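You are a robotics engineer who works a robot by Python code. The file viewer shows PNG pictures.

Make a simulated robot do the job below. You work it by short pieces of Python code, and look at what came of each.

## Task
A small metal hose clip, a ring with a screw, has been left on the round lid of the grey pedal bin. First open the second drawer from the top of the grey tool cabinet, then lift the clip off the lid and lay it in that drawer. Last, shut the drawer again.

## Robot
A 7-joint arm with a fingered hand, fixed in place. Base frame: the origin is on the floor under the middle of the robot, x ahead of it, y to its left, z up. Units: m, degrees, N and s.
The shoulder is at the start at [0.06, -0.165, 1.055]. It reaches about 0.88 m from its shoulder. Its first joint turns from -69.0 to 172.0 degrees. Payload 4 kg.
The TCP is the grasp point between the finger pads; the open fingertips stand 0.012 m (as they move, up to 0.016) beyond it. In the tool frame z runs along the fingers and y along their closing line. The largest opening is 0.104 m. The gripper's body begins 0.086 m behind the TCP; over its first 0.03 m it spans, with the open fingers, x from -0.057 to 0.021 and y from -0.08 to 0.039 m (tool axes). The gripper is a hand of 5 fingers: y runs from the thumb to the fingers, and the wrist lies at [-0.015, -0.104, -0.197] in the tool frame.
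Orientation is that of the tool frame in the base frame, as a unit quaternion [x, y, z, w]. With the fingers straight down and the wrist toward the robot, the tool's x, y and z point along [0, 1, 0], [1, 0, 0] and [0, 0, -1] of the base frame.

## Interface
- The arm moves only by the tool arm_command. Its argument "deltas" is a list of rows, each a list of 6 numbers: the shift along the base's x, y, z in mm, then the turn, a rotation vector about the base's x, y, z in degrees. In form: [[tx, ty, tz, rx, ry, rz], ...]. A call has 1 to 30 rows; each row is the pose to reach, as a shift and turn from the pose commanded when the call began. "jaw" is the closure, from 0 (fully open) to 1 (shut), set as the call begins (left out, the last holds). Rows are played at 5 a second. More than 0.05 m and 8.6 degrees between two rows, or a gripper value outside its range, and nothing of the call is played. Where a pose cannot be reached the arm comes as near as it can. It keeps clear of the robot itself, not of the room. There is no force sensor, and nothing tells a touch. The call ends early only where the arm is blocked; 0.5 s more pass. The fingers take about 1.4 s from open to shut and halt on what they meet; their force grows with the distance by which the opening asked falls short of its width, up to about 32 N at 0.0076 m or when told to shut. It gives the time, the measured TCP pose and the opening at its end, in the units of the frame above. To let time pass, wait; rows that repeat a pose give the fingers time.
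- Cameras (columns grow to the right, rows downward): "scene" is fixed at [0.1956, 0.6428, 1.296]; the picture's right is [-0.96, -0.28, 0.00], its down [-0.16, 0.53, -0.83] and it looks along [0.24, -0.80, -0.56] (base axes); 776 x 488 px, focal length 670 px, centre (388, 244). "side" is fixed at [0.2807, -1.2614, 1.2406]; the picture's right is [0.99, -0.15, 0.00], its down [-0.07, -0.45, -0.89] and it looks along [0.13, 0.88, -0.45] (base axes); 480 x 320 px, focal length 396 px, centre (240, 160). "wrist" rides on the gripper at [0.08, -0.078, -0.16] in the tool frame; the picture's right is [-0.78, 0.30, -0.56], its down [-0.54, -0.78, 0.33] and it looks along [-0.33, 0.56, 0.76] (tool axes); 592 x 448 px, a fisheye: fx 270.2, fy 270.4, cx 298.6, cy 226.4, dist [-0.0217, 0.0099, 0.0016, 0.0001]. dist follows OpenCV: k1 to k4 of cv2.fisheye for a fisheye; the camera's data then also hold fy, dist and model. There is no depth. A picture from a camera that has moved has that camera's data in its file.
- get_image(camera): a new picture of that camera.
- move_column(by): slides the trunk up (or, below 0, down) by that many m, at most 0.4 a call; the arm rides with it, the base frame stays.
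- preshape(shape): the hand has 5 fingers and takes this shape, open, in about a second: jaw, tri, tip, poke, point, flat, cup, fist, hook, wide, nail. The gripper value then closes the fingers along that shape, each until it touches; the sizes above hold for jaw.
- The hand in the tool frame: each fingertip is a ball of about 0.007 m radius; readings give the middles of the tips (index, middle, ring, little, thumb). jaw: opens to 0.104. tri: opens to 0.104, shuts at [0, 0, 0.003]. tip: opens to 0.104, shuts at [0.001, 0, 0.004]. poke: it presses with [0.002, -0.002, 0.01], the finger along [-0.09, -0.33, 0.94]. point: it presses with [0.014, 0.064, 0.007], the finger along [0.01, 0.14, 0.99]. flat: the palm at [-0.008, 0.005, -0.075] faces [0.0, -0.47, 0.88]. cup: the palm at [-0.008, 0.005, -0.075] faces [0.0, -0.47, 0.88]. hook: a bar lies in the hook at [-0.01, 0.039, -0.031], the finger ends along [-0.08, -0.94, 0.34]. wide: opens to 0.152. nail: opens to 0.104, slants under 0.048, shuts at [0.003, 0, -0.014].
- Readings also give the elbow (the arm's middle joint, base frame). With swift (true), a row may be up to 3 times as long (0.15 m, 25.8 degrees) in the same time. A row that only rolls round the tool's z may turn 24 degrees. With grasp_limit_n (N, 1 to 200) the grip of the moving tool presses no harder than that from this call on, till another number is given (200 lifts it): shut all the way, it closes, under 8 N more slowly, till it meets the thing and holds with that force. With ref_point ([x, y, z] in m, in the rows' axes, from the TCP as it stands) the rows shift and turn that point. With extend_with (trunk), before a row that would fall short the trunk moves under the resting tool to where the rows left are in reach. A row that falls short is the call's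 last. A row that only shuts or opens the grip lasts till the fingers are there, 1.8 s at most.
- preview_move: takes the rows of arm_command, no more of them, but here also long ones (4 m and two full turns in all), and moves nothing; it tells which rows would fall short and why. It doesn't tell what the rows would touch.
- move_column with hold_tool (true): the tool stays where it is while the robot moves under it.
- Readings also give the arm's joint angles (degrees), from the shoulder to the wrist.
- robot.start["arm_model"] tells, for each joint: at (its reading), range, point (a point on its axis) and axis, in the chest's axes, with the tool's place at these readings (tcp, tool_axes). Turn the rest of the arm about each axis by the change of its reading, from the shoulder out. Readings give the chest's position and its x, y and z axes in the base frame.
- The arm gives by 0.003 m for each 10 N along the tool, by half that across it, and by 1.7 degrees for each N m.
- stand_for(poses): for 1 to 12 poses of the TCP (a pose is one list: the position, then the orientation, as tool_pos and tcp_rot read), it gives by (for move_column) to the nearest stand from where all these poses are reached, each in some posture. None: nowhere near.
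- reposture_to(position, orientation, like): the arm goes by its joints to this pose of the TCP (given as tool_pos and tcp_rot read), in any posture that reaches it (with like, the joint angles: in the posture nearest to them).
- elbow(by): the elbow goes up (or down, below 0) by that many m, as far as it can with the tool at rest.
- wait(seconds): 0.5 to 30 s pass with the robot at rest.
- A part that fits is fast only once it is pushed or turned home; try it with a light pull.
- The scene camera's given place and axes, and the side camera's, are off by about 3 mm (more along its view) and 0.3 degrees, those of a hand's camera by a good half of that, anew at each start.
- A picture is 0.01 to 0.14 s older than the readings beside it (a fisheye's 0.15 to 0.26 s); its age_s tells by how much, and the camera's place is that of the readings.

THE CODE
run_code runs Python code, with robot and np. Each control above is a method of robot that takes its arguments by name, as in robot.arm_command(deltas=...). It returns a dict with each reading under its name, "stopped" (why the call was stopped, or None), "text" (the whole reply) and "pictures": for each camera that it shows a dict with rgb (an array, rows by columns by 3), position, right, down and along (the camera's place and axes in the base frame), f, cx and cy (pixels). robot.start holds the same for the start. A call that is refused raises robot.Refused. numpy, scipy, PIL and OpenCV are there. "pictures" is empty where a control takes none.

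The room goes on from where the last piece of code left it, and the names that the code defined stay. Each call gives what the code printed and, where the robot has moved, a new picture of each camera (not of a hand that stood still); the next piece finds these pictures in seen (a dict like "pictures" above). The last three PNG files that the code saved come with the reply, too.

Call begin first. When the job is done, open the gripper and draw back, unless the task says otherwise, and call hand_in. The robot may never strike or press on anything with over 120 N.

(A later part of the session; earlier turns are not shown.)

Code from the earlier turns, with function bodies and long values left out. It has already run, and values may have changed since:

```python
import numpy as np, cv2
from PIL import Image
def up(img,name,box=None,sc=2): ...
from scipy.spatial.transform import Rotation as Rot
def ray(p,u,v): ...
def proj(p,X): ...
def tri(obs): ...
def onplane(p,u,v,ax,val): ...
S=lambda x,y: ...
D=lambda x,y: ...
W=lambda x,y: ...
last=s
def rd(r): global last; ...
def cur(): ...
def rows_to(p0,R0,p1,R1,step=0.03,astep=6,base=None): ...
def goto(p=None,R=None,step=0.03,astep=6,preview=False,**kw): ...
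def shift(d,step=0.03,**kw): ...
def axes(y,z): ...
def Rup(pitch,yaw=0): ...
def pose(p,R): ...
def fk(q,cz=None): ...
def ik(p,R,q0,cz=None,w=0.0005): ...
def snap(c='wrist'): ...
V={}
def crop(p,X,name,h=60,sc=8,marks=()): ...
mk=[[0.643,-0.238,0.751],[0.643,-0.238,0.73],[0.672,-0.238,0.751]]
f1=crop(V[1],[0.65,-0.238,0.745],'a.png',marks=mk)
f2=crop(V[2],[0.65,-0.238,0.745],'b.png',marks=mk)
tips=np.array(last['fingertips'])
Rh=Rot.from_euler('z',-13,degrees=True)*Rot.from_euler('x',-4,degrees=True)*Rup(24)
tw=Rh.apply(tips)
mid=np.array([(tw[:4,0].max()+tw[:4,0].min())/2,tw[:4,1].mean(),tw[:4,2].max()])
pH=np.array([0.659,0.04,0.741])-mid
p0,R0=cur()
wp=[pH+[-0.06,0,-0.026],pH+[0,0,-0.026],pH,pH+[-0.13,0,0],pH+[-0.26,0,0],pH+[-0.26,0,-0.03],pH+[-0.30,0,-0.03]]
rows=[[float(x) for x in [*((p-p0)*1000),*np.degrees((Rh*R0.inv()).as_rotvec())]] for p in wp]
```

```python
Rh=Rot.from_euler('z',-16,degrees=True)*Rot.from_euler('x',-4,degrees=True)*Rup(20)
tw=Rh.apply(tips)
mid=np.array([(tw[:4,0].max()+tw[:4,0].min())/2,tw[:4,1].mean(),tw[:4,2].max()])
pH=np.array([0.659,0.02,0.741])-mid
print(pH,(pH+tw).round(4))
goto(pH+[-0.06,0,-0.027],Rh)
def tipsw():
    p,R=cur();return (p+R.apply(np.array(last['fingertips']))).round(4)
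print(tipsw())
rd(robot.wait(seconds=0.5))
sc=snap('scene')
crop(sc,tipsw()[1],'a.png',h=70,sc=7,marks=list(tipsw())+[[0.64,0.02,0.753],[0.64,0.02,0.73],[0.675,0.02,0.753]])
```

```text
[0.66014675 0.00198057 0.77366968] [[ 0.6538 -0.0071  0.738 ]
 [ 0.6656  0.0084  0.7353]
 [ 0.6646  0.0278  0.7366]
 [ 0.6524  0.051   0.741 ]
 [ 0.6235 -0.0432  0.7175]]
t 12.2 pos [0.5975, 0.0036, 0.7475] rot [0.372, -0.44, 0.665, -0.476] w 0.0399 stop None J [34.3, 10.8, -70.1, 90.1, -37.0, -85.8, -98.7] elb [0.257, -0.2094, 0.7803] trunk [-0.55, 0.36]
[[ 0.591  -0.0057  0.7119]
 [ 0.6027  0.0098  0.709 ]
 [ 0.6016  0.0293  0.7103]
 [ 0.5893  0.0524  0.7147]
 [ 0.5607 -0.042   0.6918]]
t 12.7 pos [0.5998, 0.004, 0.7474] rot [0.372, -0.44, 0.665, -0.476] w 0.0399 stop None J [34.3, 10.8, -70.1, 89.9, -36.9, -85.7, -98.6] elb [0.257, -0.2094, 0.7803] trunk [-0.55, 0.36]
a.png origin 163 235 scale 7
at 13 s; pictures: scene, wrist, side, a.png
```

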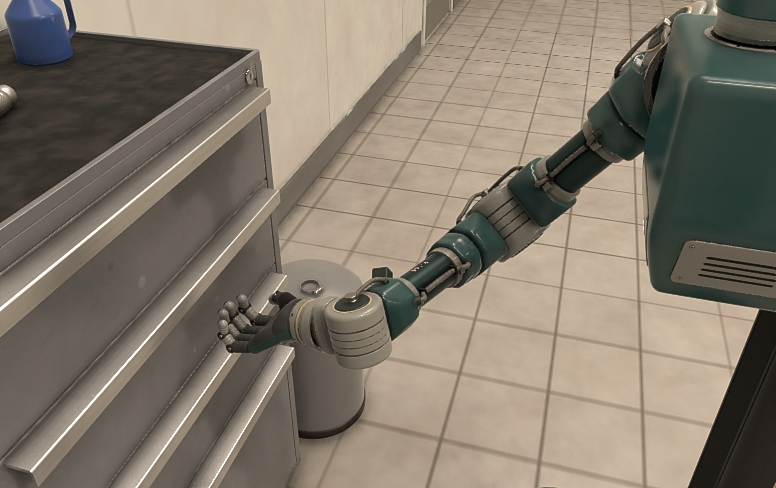

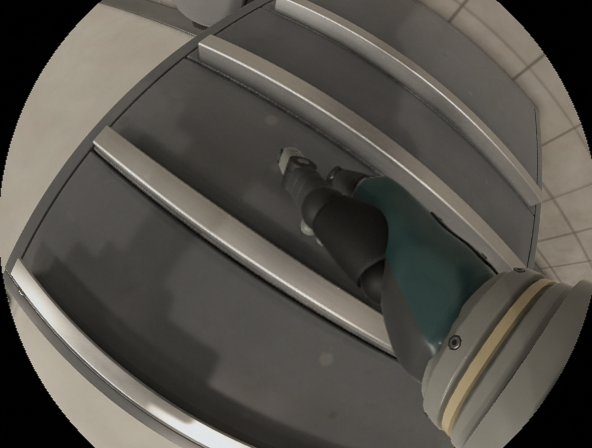

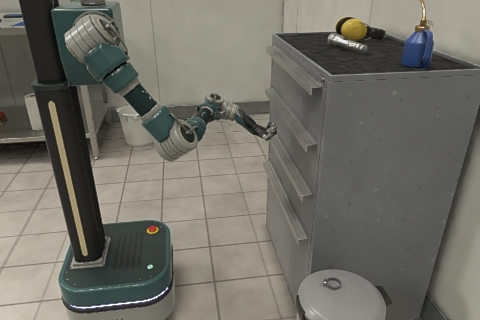

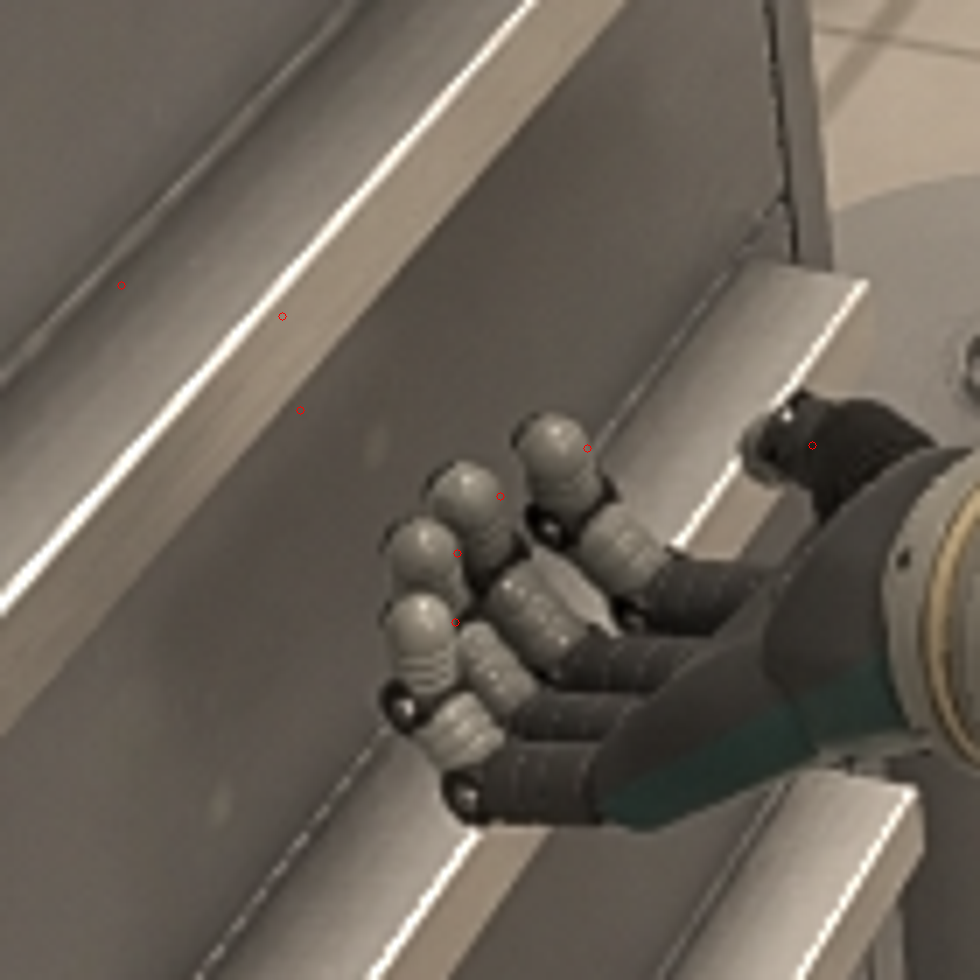

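```python
p,R=cur()
shift([pH[0]-p[0],0,0],step=0.012); rd(robot.wait(seconds=0.5)); print(tipsw())
sc=snap('scene'); crop(sc,tipsw()[1],'a.png',h=70,sc=7)
p,R=cur()
shift([0,0,pH[2]-p[2]],step=0.006); rd(robot.wait(seconds=0.5)); print(tipsw()); print(np.array(last['fingertips'])-tips)
sc=snap('scene'); crop(sc,tipsw()[1],'b.png',h=70,sc=7)
```

```text
t 14.4 pos [0.6574, 0.0036, 0.7467] rot [0.373, -0.442, 0.664, -0.474] w 0.0399 stop None J [39.4, 7.6, -67.5, 78.4, -33.7, -78.1, -97.9] elb [0.2801, -0.1908, 0.7974] trunk [-0.55, 0.36]
t 14.9 pos [0.6575, 0.0038, 0.7467] rot [0.374, -0.441, 0.663, -0.475] w 0.0399 stop None J [39.4, 7.6, -67.5, 78.4, -33.5, -78.0, -98.0] elb [0.2801, -0.1908, 0.7974] trunk [-0.55, 0.36]
[[ 0.6508 -0.0055  0.7111]
 [ 0.6608  0.0097  0.709 ]
 [ 0.6614  0.0295  0.7094]
 [ 0.649   0.0526  0.7139]
 [ 0.6205 -0.0418  0.6912]]
a.png origin 128 228 scale 7
t 16.3 pos [0.6582, 0.0045, 0.773] rot [0.375, -0.442, 0.663, -0.474] w 0.04 stop None J [40.4, 8.2, -66.4, 82.5, -31.7, -80.5, -101.5] elb [0.2853, -0.1955, 0.8033] trunk [-0.55, 0.36]
t 16.8 pos [0.6582, 0.0046, 0.7733] rot [0.375, -0.442, 0.663, -0.474] w 0.04 stop None J [40.5, 8.2, -66.4, 82.5, -31.8, -80.5, -101.5] elb [0.2853, -0.1955, 0.8033] trunk [-0.55, 0.36]
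[[ 0.6513 -0.0047  0.7378]
 [ 0.6627  0.0107  0.7336]
 [ 0.662   0.0303  0.736 ]
 [ 0.6497  0.0534  0.7405]
 [ 0.6209 -0.041   0.7179]]
[[ 0.e+00  0.e+00  0.e+00]
 [ 1.e-04  1.e-03 -7.e-04]
 [ 0.e+00  0.e+00  0.e+00]
 [ 0.e+00  0.e+00  0.e+00]
 [ 0.e+00  0.e+00  0.e+00]]
b.png origin 123 214 scale 7
at 17 s; pictures: scene, wrist, side, a.png, b.png
```

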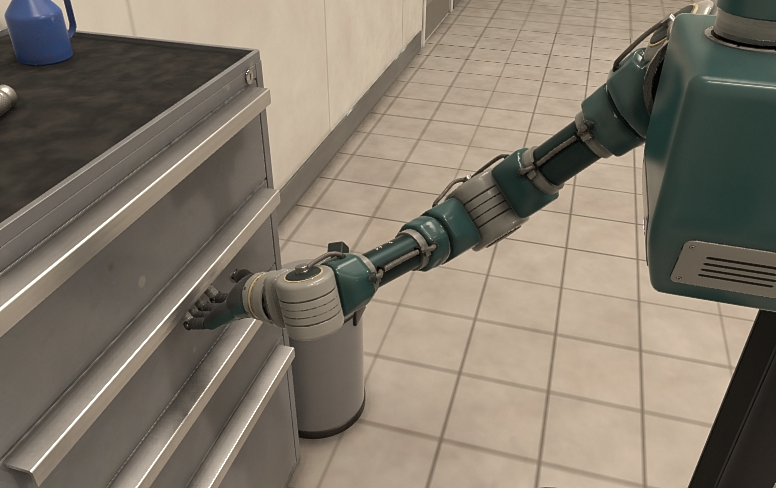

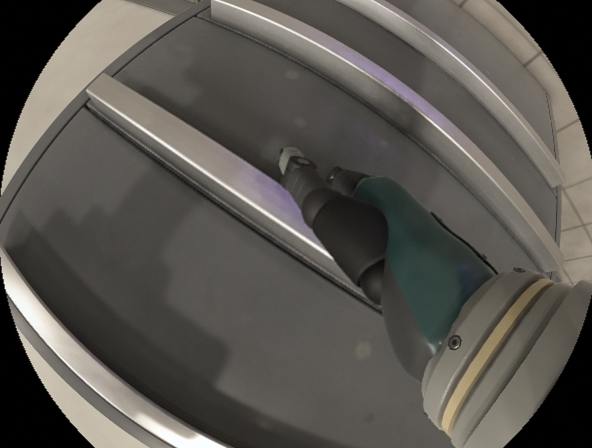

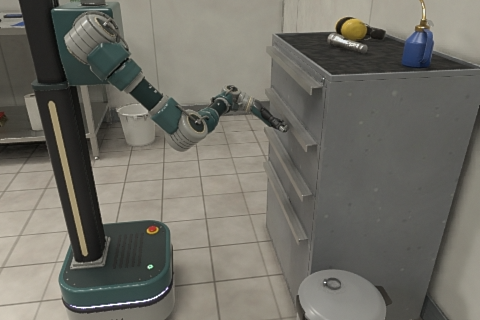

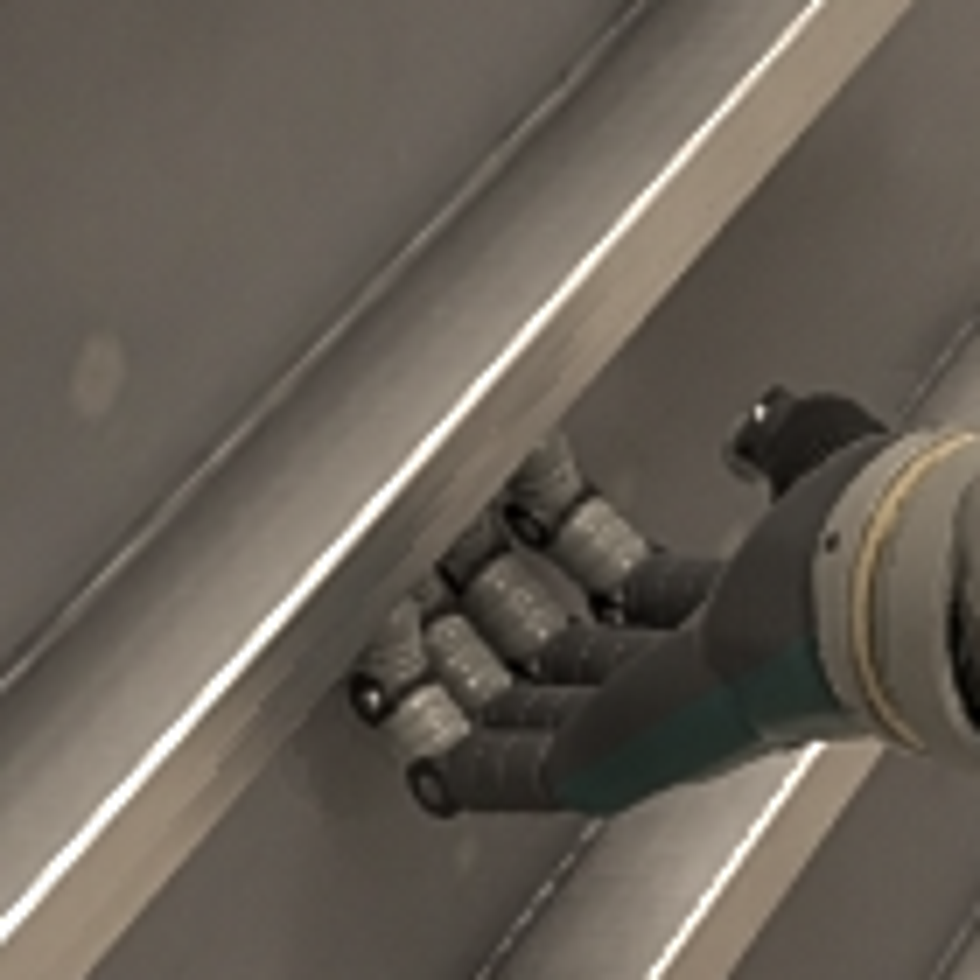

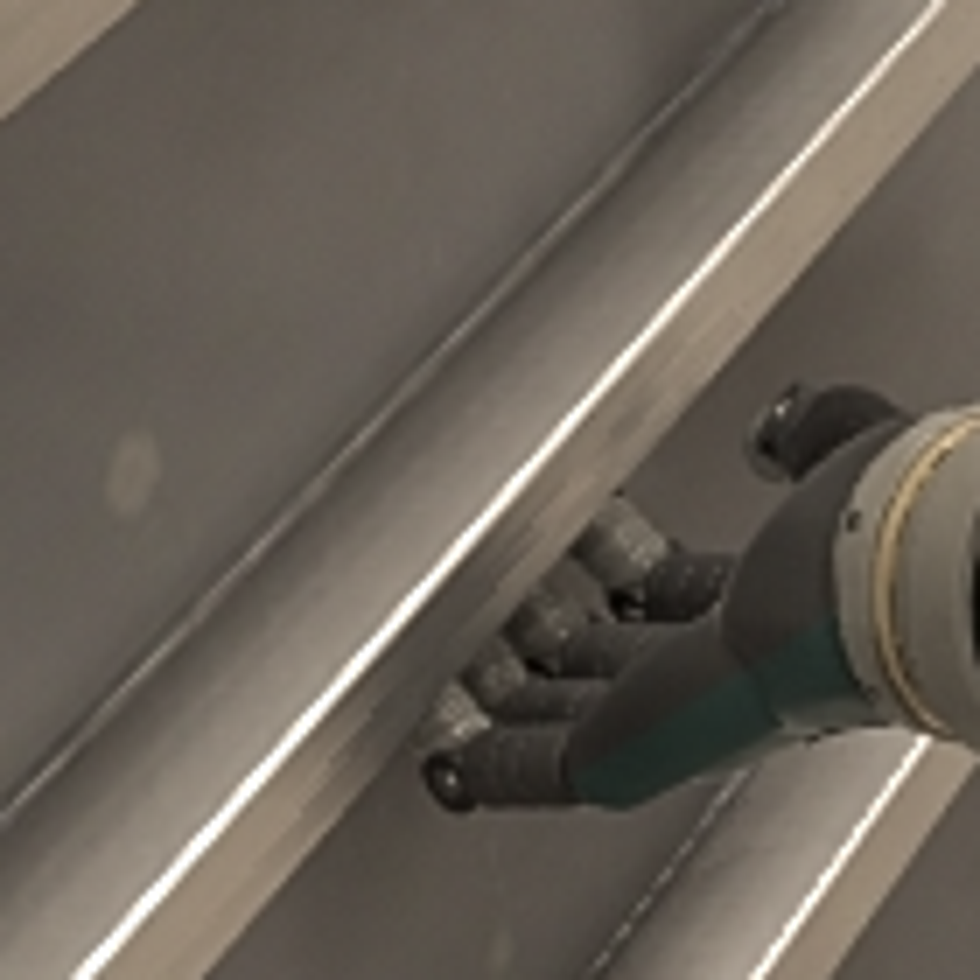

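```python
shift([-0.05,0,0.001],step=0.004); print(tipsw()); print((np.array(last['fingertips'])-tips).round(4))
```

```text
t 19.9 pos [0.6114, 0.0028, 0.7753] rot [0.37, -0.439, 0.666, -0.477] w 0.04 stop None J [36.6, 10.6, -68.2, 91.5, -35.1, -86.5, -101.8] elb [0.267, -0.2097, 0.789] trunk [-0.55, 0.36]
[[ 0.6034 -0.006   0.7391]
 [ 0.6165  0.0089  0.7357]
 [ 0.6157  0.0285  0.7381]
 [ 0.6031  0.0512  0.7418]
 [ 0.5749 -0.0428  0.7193]]
[[-0.0001 -0.0001 -0.0018]
 [ 0.0001  0.001  -0.0007]
 [ 0.      0.      0.    ]
 [ 0.0004  0.0006 -0.0004]
 [ 0.      0.      0.    ]]
at 20 s; pictures: scene, wrist, side
```

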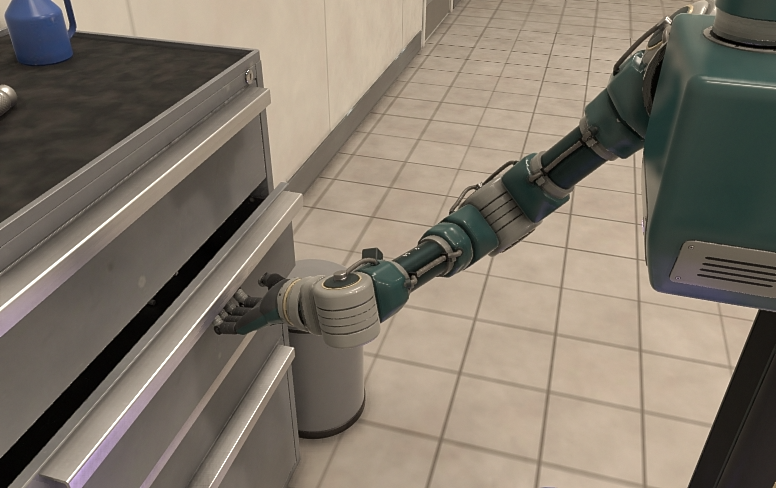

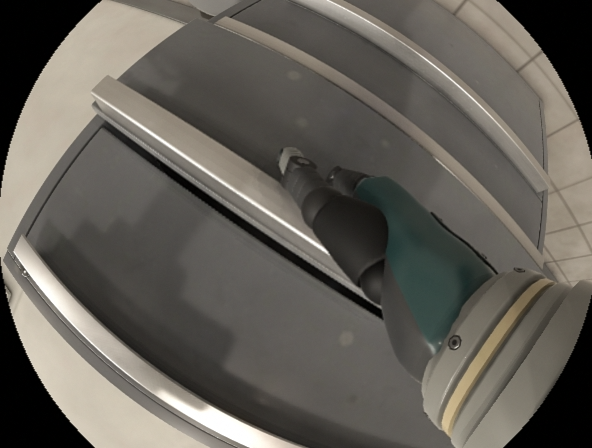

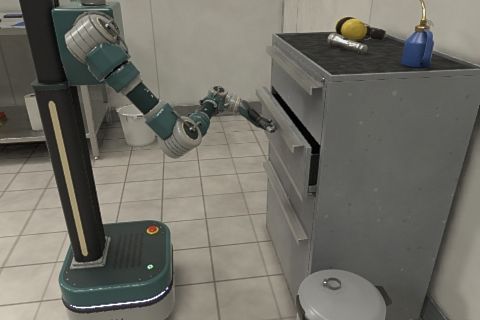

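```python
shift([-0.15,0,0],step=0.007); print(tipsw()); print((np.array(last['fingertips'])-tips).round(4))
```

```text
t 24.8 pos [0.4602, 0.0019, 0.7751] rot [0.37, -0.439, 0.666, -0.477] w 0.0399 stop None J [22.6, 14.1, -75.5, 112.7, -49.1, -101.5, -105.3] elb [0.194, -0.2305, 0.7466] trunk [-0.55, 0.36]
[[ 0.4539 -0.0079  0.7397]
 [ 0.4653  0.008   0.7355]
 [ 0.4645  0.0276  0.7379]
 [ 0.4519  0.0503  0.7416]
 [ 0.4237 -0.0437  0.7191]]
[[ 0.0005 -0.0001  0.0002]
 [ 0.0001  0.001  -0.0007]
 [ 0.      0.      0.    ]
 [ 0.0004  0.0006 -0.0004]
 [ 0.      0.      0.    ]]
at 25 s; pictures: scene, wrist, side
```

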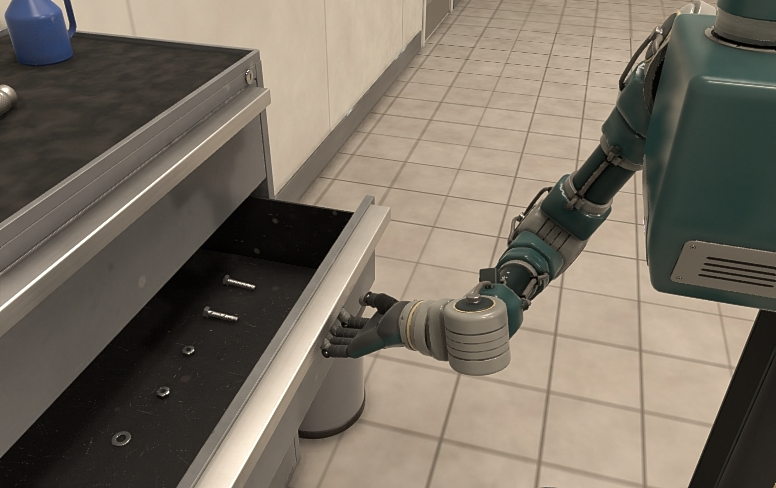

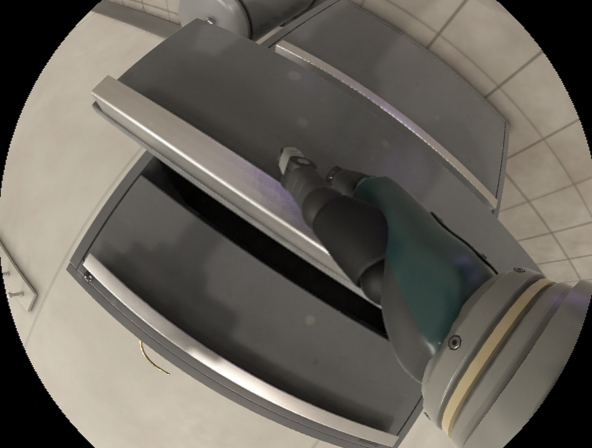

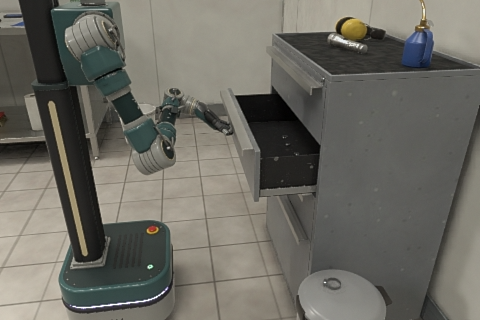

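```python
shift([-0.03,0,0],step=0.005); print((np.array(last['fingertips'])-tips).round(4))
if last['tool_pos'][0]<0.434:
    shift([-0.03,0,0],step=0.005); print((np.array(last['fingertips'])-tips).round(4))
print(tipsw())
```

```text
t 26.4 pos [0.4313, 0.0035, 0.7763] rot [0.368, -0.439, 0.667, -0.477] w 0.0398 stop None J [14.2, 12.9, -72.3, 115.7, -56.8, -99.1, -109.4] elb [0.1465, -0.2237, 0.7336] trunk [-0.55, 0.36]
[[ 0.0001  0.0003  0.0002]
 [ 0.0001  0.001  -0.0007]
 [ 0.      0.      0.    ]
 [ 0.0004  0.0006 -0.0004]
 [ 0.      0.      0.    ]]
t 28.0 pos [0.4008, 0.0028, 0.7761] rot [0.369, -0.439, 0.667, -0.476] w 0.0398 stop None J [8.6, 12.4, -72.6, 118.0, -62.7, -98.7, -111.2] elb [0.1162, -0.2197, 0.7215] trunk [-0.55, 0.36]
[[ 0.0001  0.0003  0.0002]
 [ 0.0001  0.001  -0.0007]
 [ 0.      0.      0.    ]
 [-0.0002  0.0001  0.    ]
 [ 0.      0.      0.    ]]
[[ 0.3947 -0.0067  0.7403]
 [ 0.406   0.0089  0.7365]
 [ 0.4053  0.0285  0.7389]
 [ 0.3931  0.0518  0.7431]
 [ 0.3642 -0.0427  0.7201]]
at 28 s; pictures: scene, wrist, side
```

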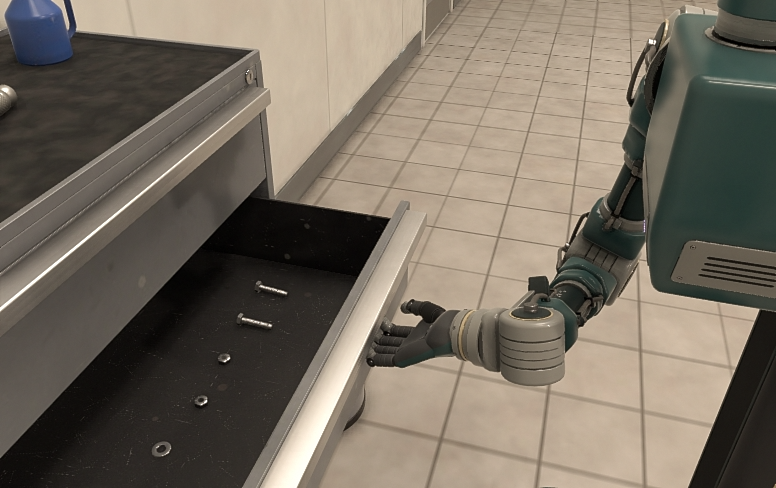

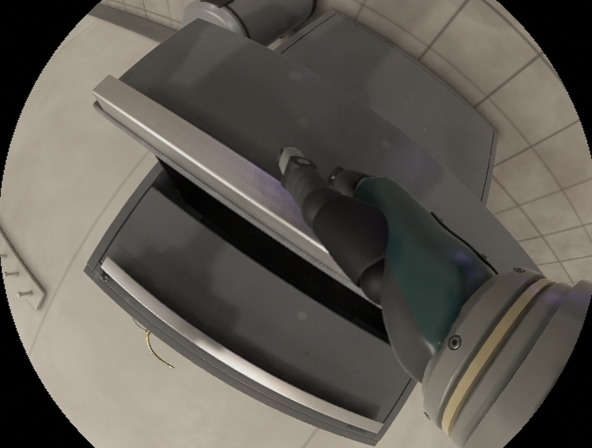

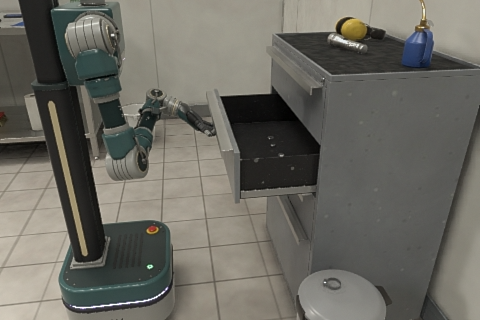

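```python
shift([0.002,0,-0.035],step=0.006)
shift([-0.045,0,0],step=0.012)
print(tipsw())
goto([0.35,-0.42,0.74],Rup(15,-10),preview=True)
```

```text
t 29.7 pos [0.4021, 0.0026, 0.7406] rot [0.371, -0.44, 0.665, -0.476] w 0.0398 stop None J [7.3, 13.4, -72.7, 113.0, -62.4, -95.7, -105.5] elb [0.1101, -0.2234, 0.7211] trunk [-0.55, 0.36]
t 31.7 pos [0.3562, 0.0036, 0.7399] rot [0.371, -0.44, 0.665, -0.476] w 0.0398 stop None J [2.0, 13.8, -75.8, 115.6, -68.7, -97.9, -105.4] elb [0.0778, -0.2258, 0.723] trunk [-0.55, 0.36]
[[ 0.3499 -0.0059  0.7041]
 [ 0.3611  0.0098  0.7003]
 [ 0.3604  0.0293  0.7027]
 [ 0.3482  0.0526  0.707 ]
 [ 0.3195 -0.0419  0.6841]]
every row is in reach
fingertips at the last pose, as now bent (base frame): [[0.343, -0.427, 0.704], [0.353, -0.41, 0.702], [0.35, -0.391, 0.705], [0.336, -0.37, 0.712], [0.315, -0.464, 0.683]]
at 32 s; pictures: scene, wrist, side
```

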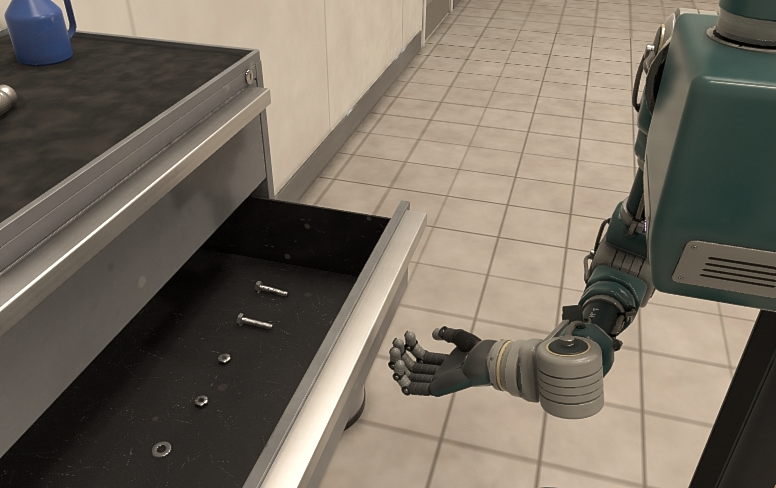

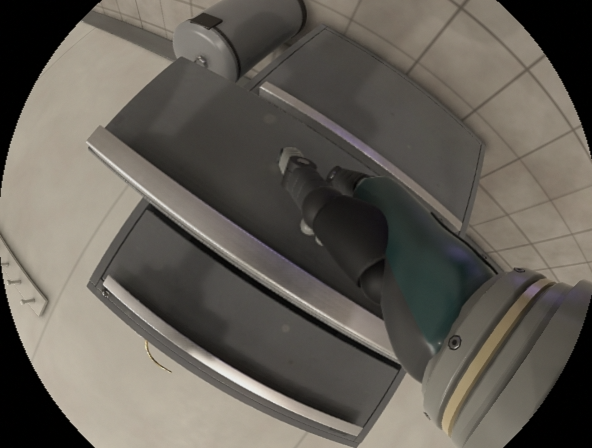

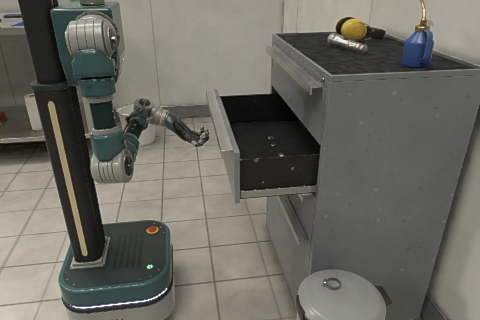

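```python
goto([0.345,-0.40,0.74],Rup(15,-12))
goto([0.44,-0.50,0.78],Rup(10,-12))
def Rdown(th,tilt=0):
    a=np.radians(th)
    return axes([np.cos(a),np.sin(a),0],[0,0,-1])*Rot.from_euler('x',tilt,degrees=True)
# roll about the hand's own axis, wrist fixed
p0,R0=cur()
wr=np.array([-0.015,-0.104,-0.197]); w0=p0+R0.apply(wr)
Rm=Rot.from_euler('z',-12,degrees=True)*axes([0.4,-1,0.3],[1,0.3,-0.4])
for R in (Rdown(0),Rdown(-15)):
    print(np.degrees((R*R0.inv()).as_rotvec()))
goto([0.5,-0.5,0.72],Rdown(0),astep=8,preview=True)
```

```text
t 35.0 pos [0.3458, -0.4013, 0.74] rot [0.385, -0.472, 0.617, -0.499] w 0.0398 stop None J [-12.4, 93.8, -62.7, 128.1, -56.4, -68.6, -40.3] elb [0.0706, -0.5026, 1.0574] trunk [-0.55, 0.36]
t 36.5 pos [0.4409, -0.499, 0.7778] rot [0.401, -0.502, 0.595, -0.482] w 0.0398 stop None J [-5.1, 104.0, -52.2, 116.0, -45.1, -41.4, -31.6] elb [0.0757, -0.4999, 1.1199] trunk [-0.55, 0.36]
[ 131.23006409  -13.76879967 -110.02854956]
[-133.02625961   31.91129233  114.76214983]
every row is in reach
fingertips at the last pose, as now bent (base frame): [[0.532, -0.492, 0.738], [0.536, -0.51, 0.732], [0.531, -0.529, 0.737], [0.52, -0.547, 0.752], [0.547, -0.451, 0.764]]
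at 37 s; pictures: scene, wrist, side
```

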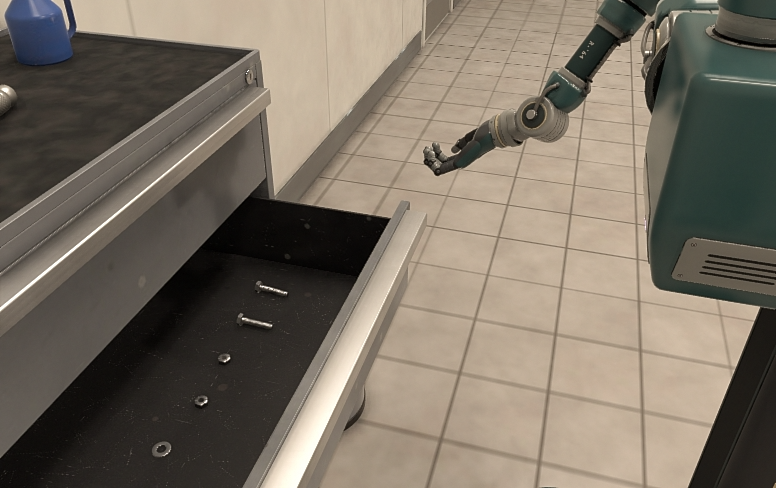

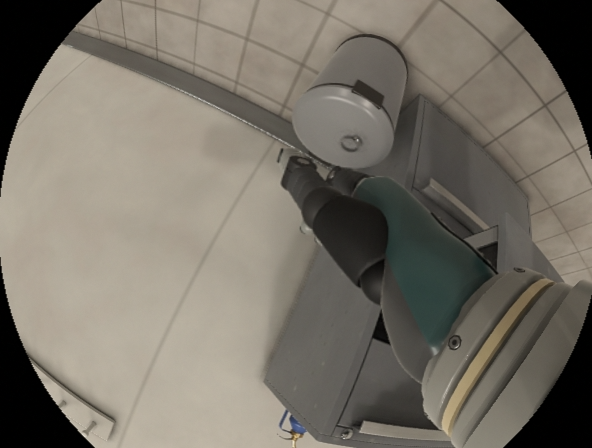

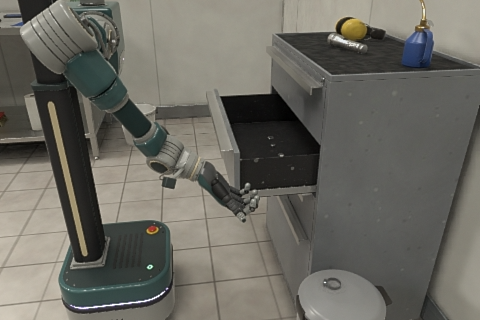

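```python
q0=np.array(last['joint angles'])
q,e=ik(np.array([0.52,-0.52,0.74]),Rdown(0),np.array([20,85,-50,100,60,-70,30.]))
print(q.round(0),e)
for t in np.linspace(0,1,7):
    a,b,pp=fk(q0+(q-q0)*t); print('  ',a.round(2),'elb',pp[3].round(2),'wr',pp[5].round(2))
```

```text
[ 25.  80. -35.  81.  85. -42.  -5.] 3.54791590437328e-07
   [ 0.44 -0.5   0.78] elb [ 0.08 -0.5   1.12] wr [ 0.23 -0.44  0.85]
   [ 0.45 -0.57  0.78] elb [ 0.07 -0.5   1.1 ] wr [ 0.27 -0.45  0.85]
   [ 0.44 -0.62  0.77] elb [ 0.07 -0.5   1.08] wr [ 0.31 -0.47  0.86]
   [ 0.44 -0.63  0.74] elb [ 0.07 -0.5   1.06] wr [ 0.34 -0.49  0.88]
   [ 0.45 -0.62  0.72] elb [ 0.08 -0.5   1.04] wr [ 0.37 -0.5   0.9 ]
   [ 0.47 -0.57  0.72] elb [ 0.09 -0.5   1.02] wr [ 0.39 -0.52  0.92]
   [ 0.52 -0.52  0.74] elb [ 0.1 -0.5  1. ] wr [ 0.42 -0.53  0.94]
at 37 s; pictures: none, as the robot has not moved
```

```python
rd(robot.reposture_to(position=[0.52,-0.52,0.74],orientation=[float(x) for x in Rdown(0).as_quat()],like=[float(x) for x in q]))
r=rd(robot.preshape(shape='nail'));print(r['fingertips'])
for th in (-20,0,20,40):
    print(th,robot.stand_for(poses=[pose([0.689,-0.438,z],Rdown(th)) for z in (0.375,0.45,0.52)])['text'])
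rd(robot.move_column(by=-0.2))
```

```text
t 40.7 pos [0.5203, -0.5213, 0.7395] rot [0.709, 0.706, -0.002, -0.001] w 0.0398 stop None J [23.5, 80.7, -33.3, 82.6, 84.2, -42.7, -3.0] elb [0.1006, -0.4977, 0.9996] trunk [-0.55, 0.36]
t 41.6 pos [0.5203, -0.5212, 0.7392] rot [0.708, 0.706, -0.002, -0.001] w 0.0925 stop None J [23.5, 80.7, -33.3, 82.6, 84.2, -42.6, -3.0] elb [0.1006, -0.4977, 0.9996] trunk [-0.55, 0.36]
[[0.0001, 0.0579, 0.0014], [-0.0104, -0.0027, -0.0433], [-0.0253, -0.0047, -0.0508], [-0.0373, -0.0076, -0.0578], [0.0068, -0.0556, 0.0031]]
-20 by: -0.4
0 by: -0.4
20 by: None
40 by: None
t 45.1 pos [0.5189, -0.5203, 0.5405] rot [0.709, 0.706, -0.002, -0.001] w 0.0972 stop None J [24.4, 81.0, -34.7, 82.5, 84.8, -42.2, -3.2] elb [0.1009, -0.4998, 0.8041] trunk [-0.35, 0.56]
at 45 s; pictures: scene, wrist, side
```

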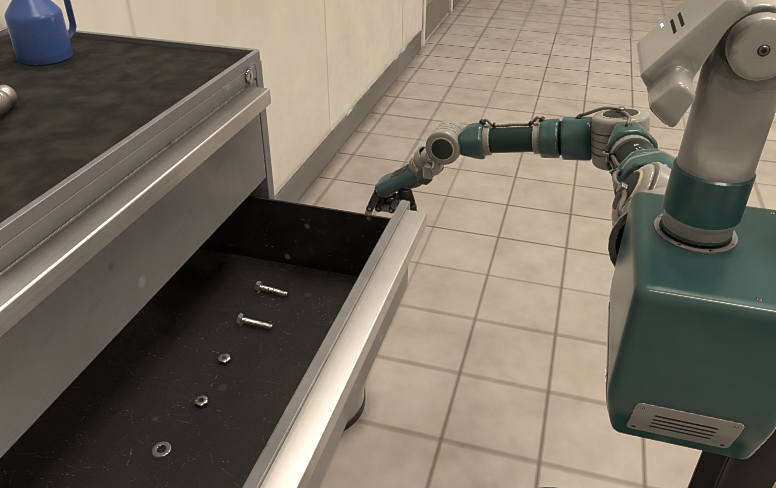

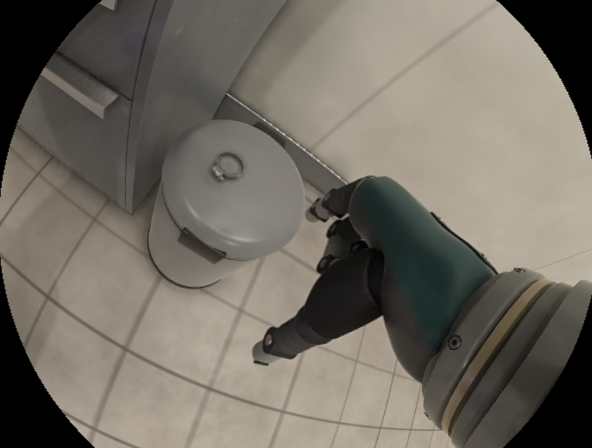

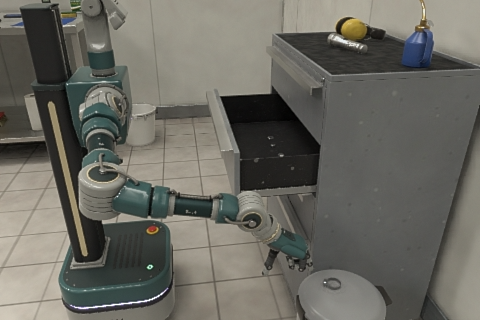

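```python
V={}
V[0]=seen['wrist']
rd(robot.move_column(by=-0.2,hold_tool=True))
goto([0.62,-0.50,0.47],Rdown(-10)); rd(robot.wait(seconds=0.5)); V[1]=snap()
print(fk(last['joint angles'])[2].round(3))
C=np.array([0.689,-0.438,0.395])
f0=crop(V[0],C,'a.png',h=30,sc=14,marks=[C]); f1=crop(V[1],C,'b.png',h=40,sc=12,marks=[C])
```

```text
t 50.8 pos [0.5193, -0.5199, 0.5401] rot [0.708, 0.706, -0.002, -0.001] w 0.0972 stop None J [47.3, 81.2, -25.2, 84.2, 82.3, -74.6, -2.1] elb [0.1185, -0.5001, 0.6256] trunk [-0.15, 0.76]
t 53.0 pos [0.6198, -0.5009, 0.4693] rot [0.766, 0.642, 0.001, 0.0] w 0.0972 stop None J [55.6, 62.0, -31.8, 71.1, 60.9, -72.2, 6.7] elb [0.2099, -0.4591, 0.5708] trunk [-0.15, 0.76]
t 53.6 pos [0.6199, -0.5007, 0.4693] rot [0.766, 0.643, 0.001, 0.0] w 0.0972 stop None J [55.6, 62.0, -31.8, 71.1, 60.9, -72.2, 6.7] elb [0.2099, -0.4591, 0.5708] trunk [-0.15, 0.76]
[[ 0.061 -0.092  0.653]
 [ 0.06  -0.162  0.653]
 [ 0.1   -0.252  0.626]
 [ 0.209 -0.458  0.572]
 [ 0.308 -0.481  0.597]
 [ 0.513 -0.493  0.669]
 [ 0.546 -0.499  0.625]]
a.png origin 199 131 scale 14
b.png origin 171 164 scale 12
at 54 s; pictures: scene, wrist, side, a.png, b.png
```

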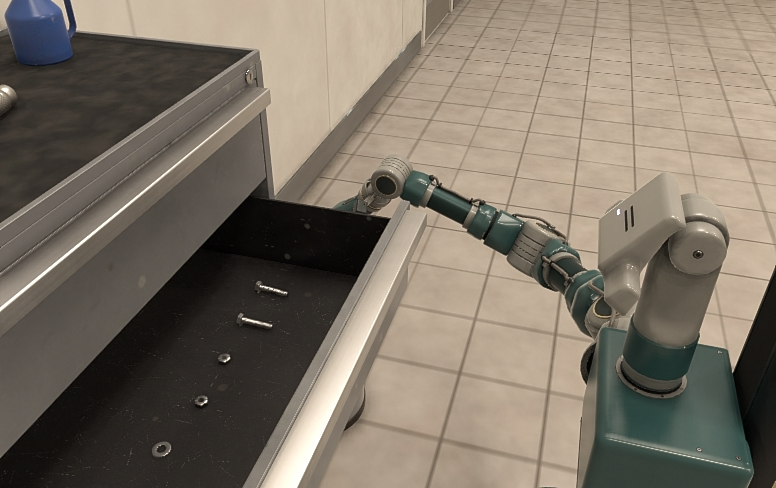

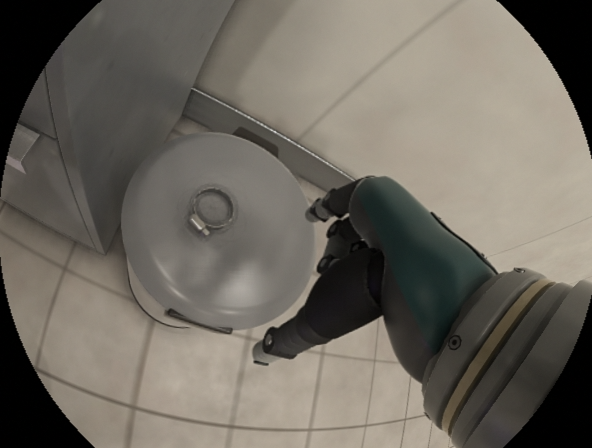

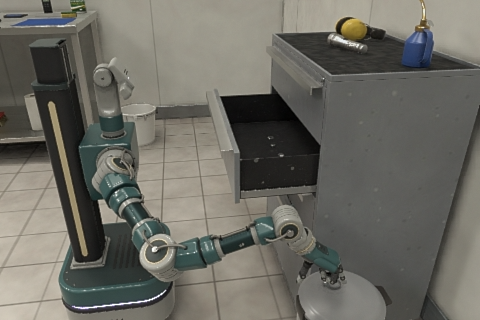

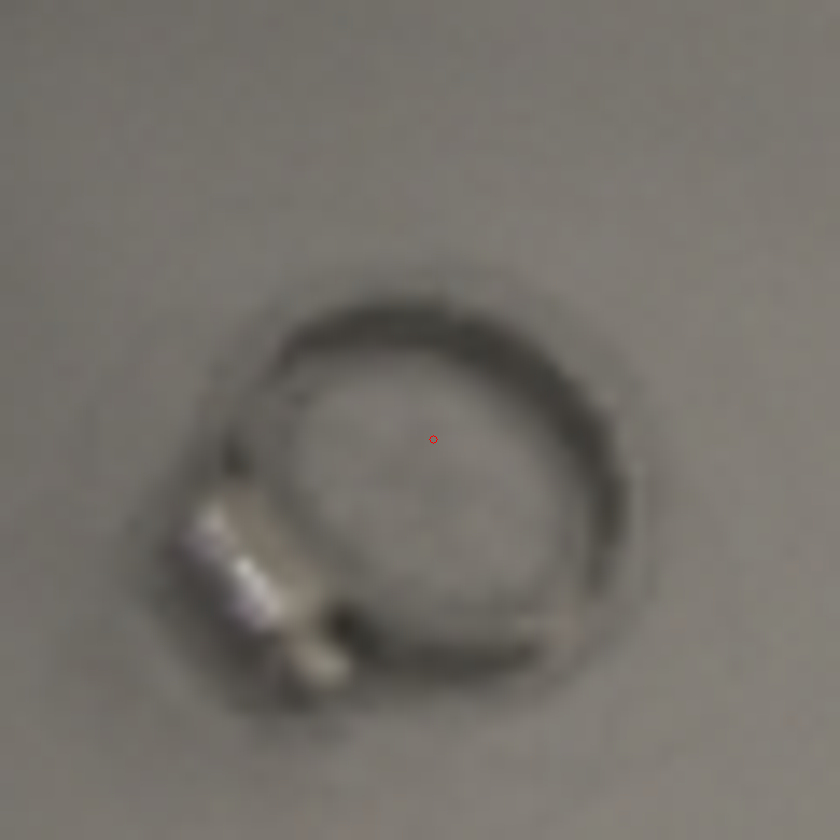

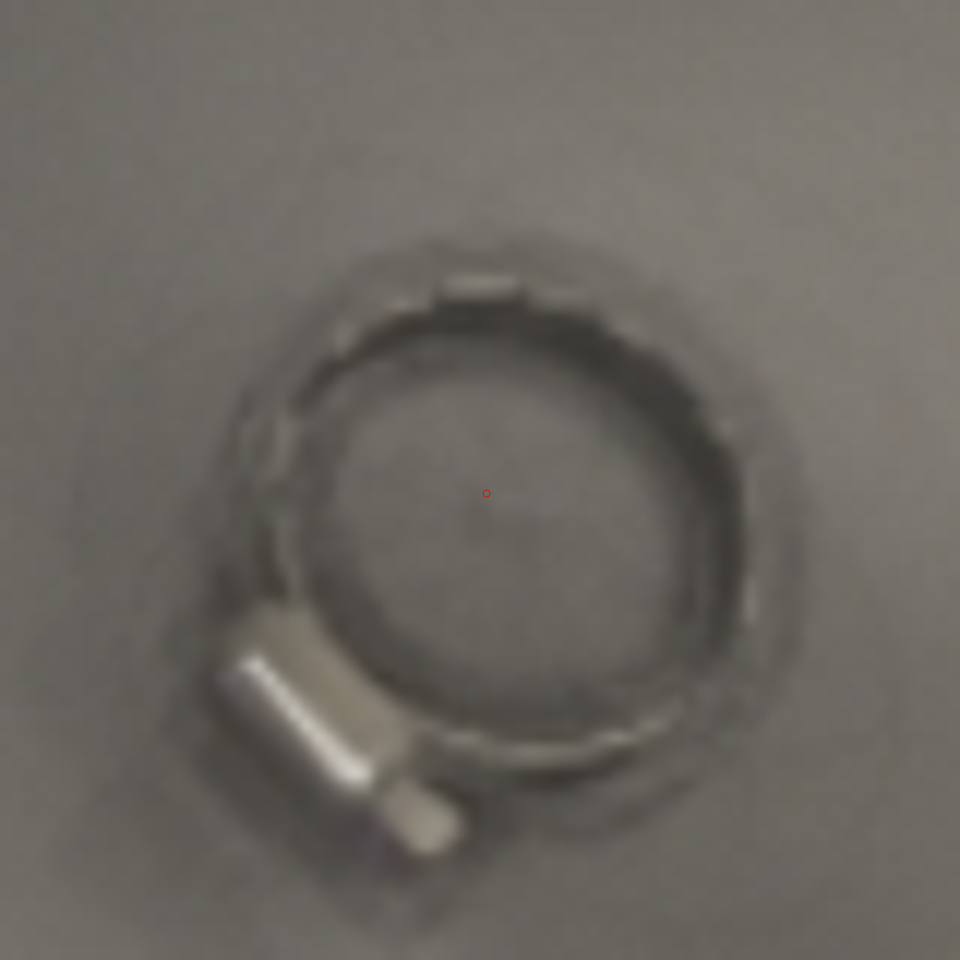

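```python
goto([0.66,-0.54,0.445],Rdown(-20)); rd(robot.wait(seconds=0.5)); V[2]=snap()
goto([0.58,-0.44,0.445],Rdown(-20)); rd(robot.wait(seconds=0.5)); V[3]=snap()
goto([0.686,-0.438,0.445],Rdown(-15)); rd(robot.wait(seconds=0.5)); V[4]=snap()
print(fk(last['joint angles'])[2].round(3))
f2=crop(V[2],C,'a.png',h=40,sc=12,marks=[C]); f3=crop(V[3],C,'b.png',h=40,sc=12,marks=[C]); f4=crop(V[4],C,'c.png',h=40,sc=12,marks=[C])
```

```text
t 57.0 pos [0.661, -0.5404, 0.4449] rot [0.818, 0.576, -0.001, -0.001] w 0.0972 stop None J [63.0, 53.7, -34.5, 53.5, 51.9, -68.4, 7.3] elb [0.2532, -0.4326, 0.572] trunk [-0.15, 0.76]
t 57.6 pos [0.6613, -0.5404, 0.4447] rot [0.818, 0.576, -0.002, 0.0] w 0.0972 stop None J [62.9, 53.7, -34.5, 53.6, 51.8, -68.3, 7.4] elb [0.2532, -0.4326, 0.572] trunk [-0.15, 0.76]
t 59.3 pos [0.5769, -0.4396, 0.4453] rot [0.82, 0.572, 0.003, 0.004] w 0.0972 stop None J [43.0, 67.9, -30.6, 93.6, 52.8, -74.1, 35.3] elb [0.1663, -0.4776, 0.5656] trunk [-0.15, 0.76]
t 60.0 pos [0.5773, -0.4398, 0.4456] rot [0.82, 0.573, 0.002, 0.001] w 0.0972 stop None J [43.2, 67.8, -30.6, 93.4, 53.1, -74.2, 35.0] elb [0.1646, -0.4762, 0.5658] trunk [-0.15, 0.76]
t 61.6 pos [0.687, -0.4375, 0.4466] rot [0.793, 0.609, 0.0, -0.002] w 0.0972 stop None J [61.3, 48.5, -35.6, 64.0, 47.6, -72.7, 16.1] elb [0.2734, -0.4102, 0.5543] trunk [-0.15, 0.76]
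t 62.2 pos [0.6861, -0.4378, 0.4454] rot [0.793, 0.609, 0.001, -0.001] w 0.0972 stop None J [61.2, 48.6, -35.6, 64.4, 47.6, -72.7, 16.3] elb [0.2713, -0.4138, 0.5551] trunk [-0.15, 0.76]
[[ 0.06  -0.094  0.654]
 [ 0.06  -0.164  0.654]
 [ 0.119 -0.241  0.621]
 [ 0.273 -0.412  0.555]
 [ 0.373 -0.426  0.578]
 [ 0.58  -0.421  0.646]
 [ 0.612 -0.43   0.602]]
a.png origin 112 189 scale 12
b.png origin 226 139 scale 12
c.png origin 223 242 scale 12
at 63 s; pictures: scene, wrist, side, a.png, b.png, c.png
```

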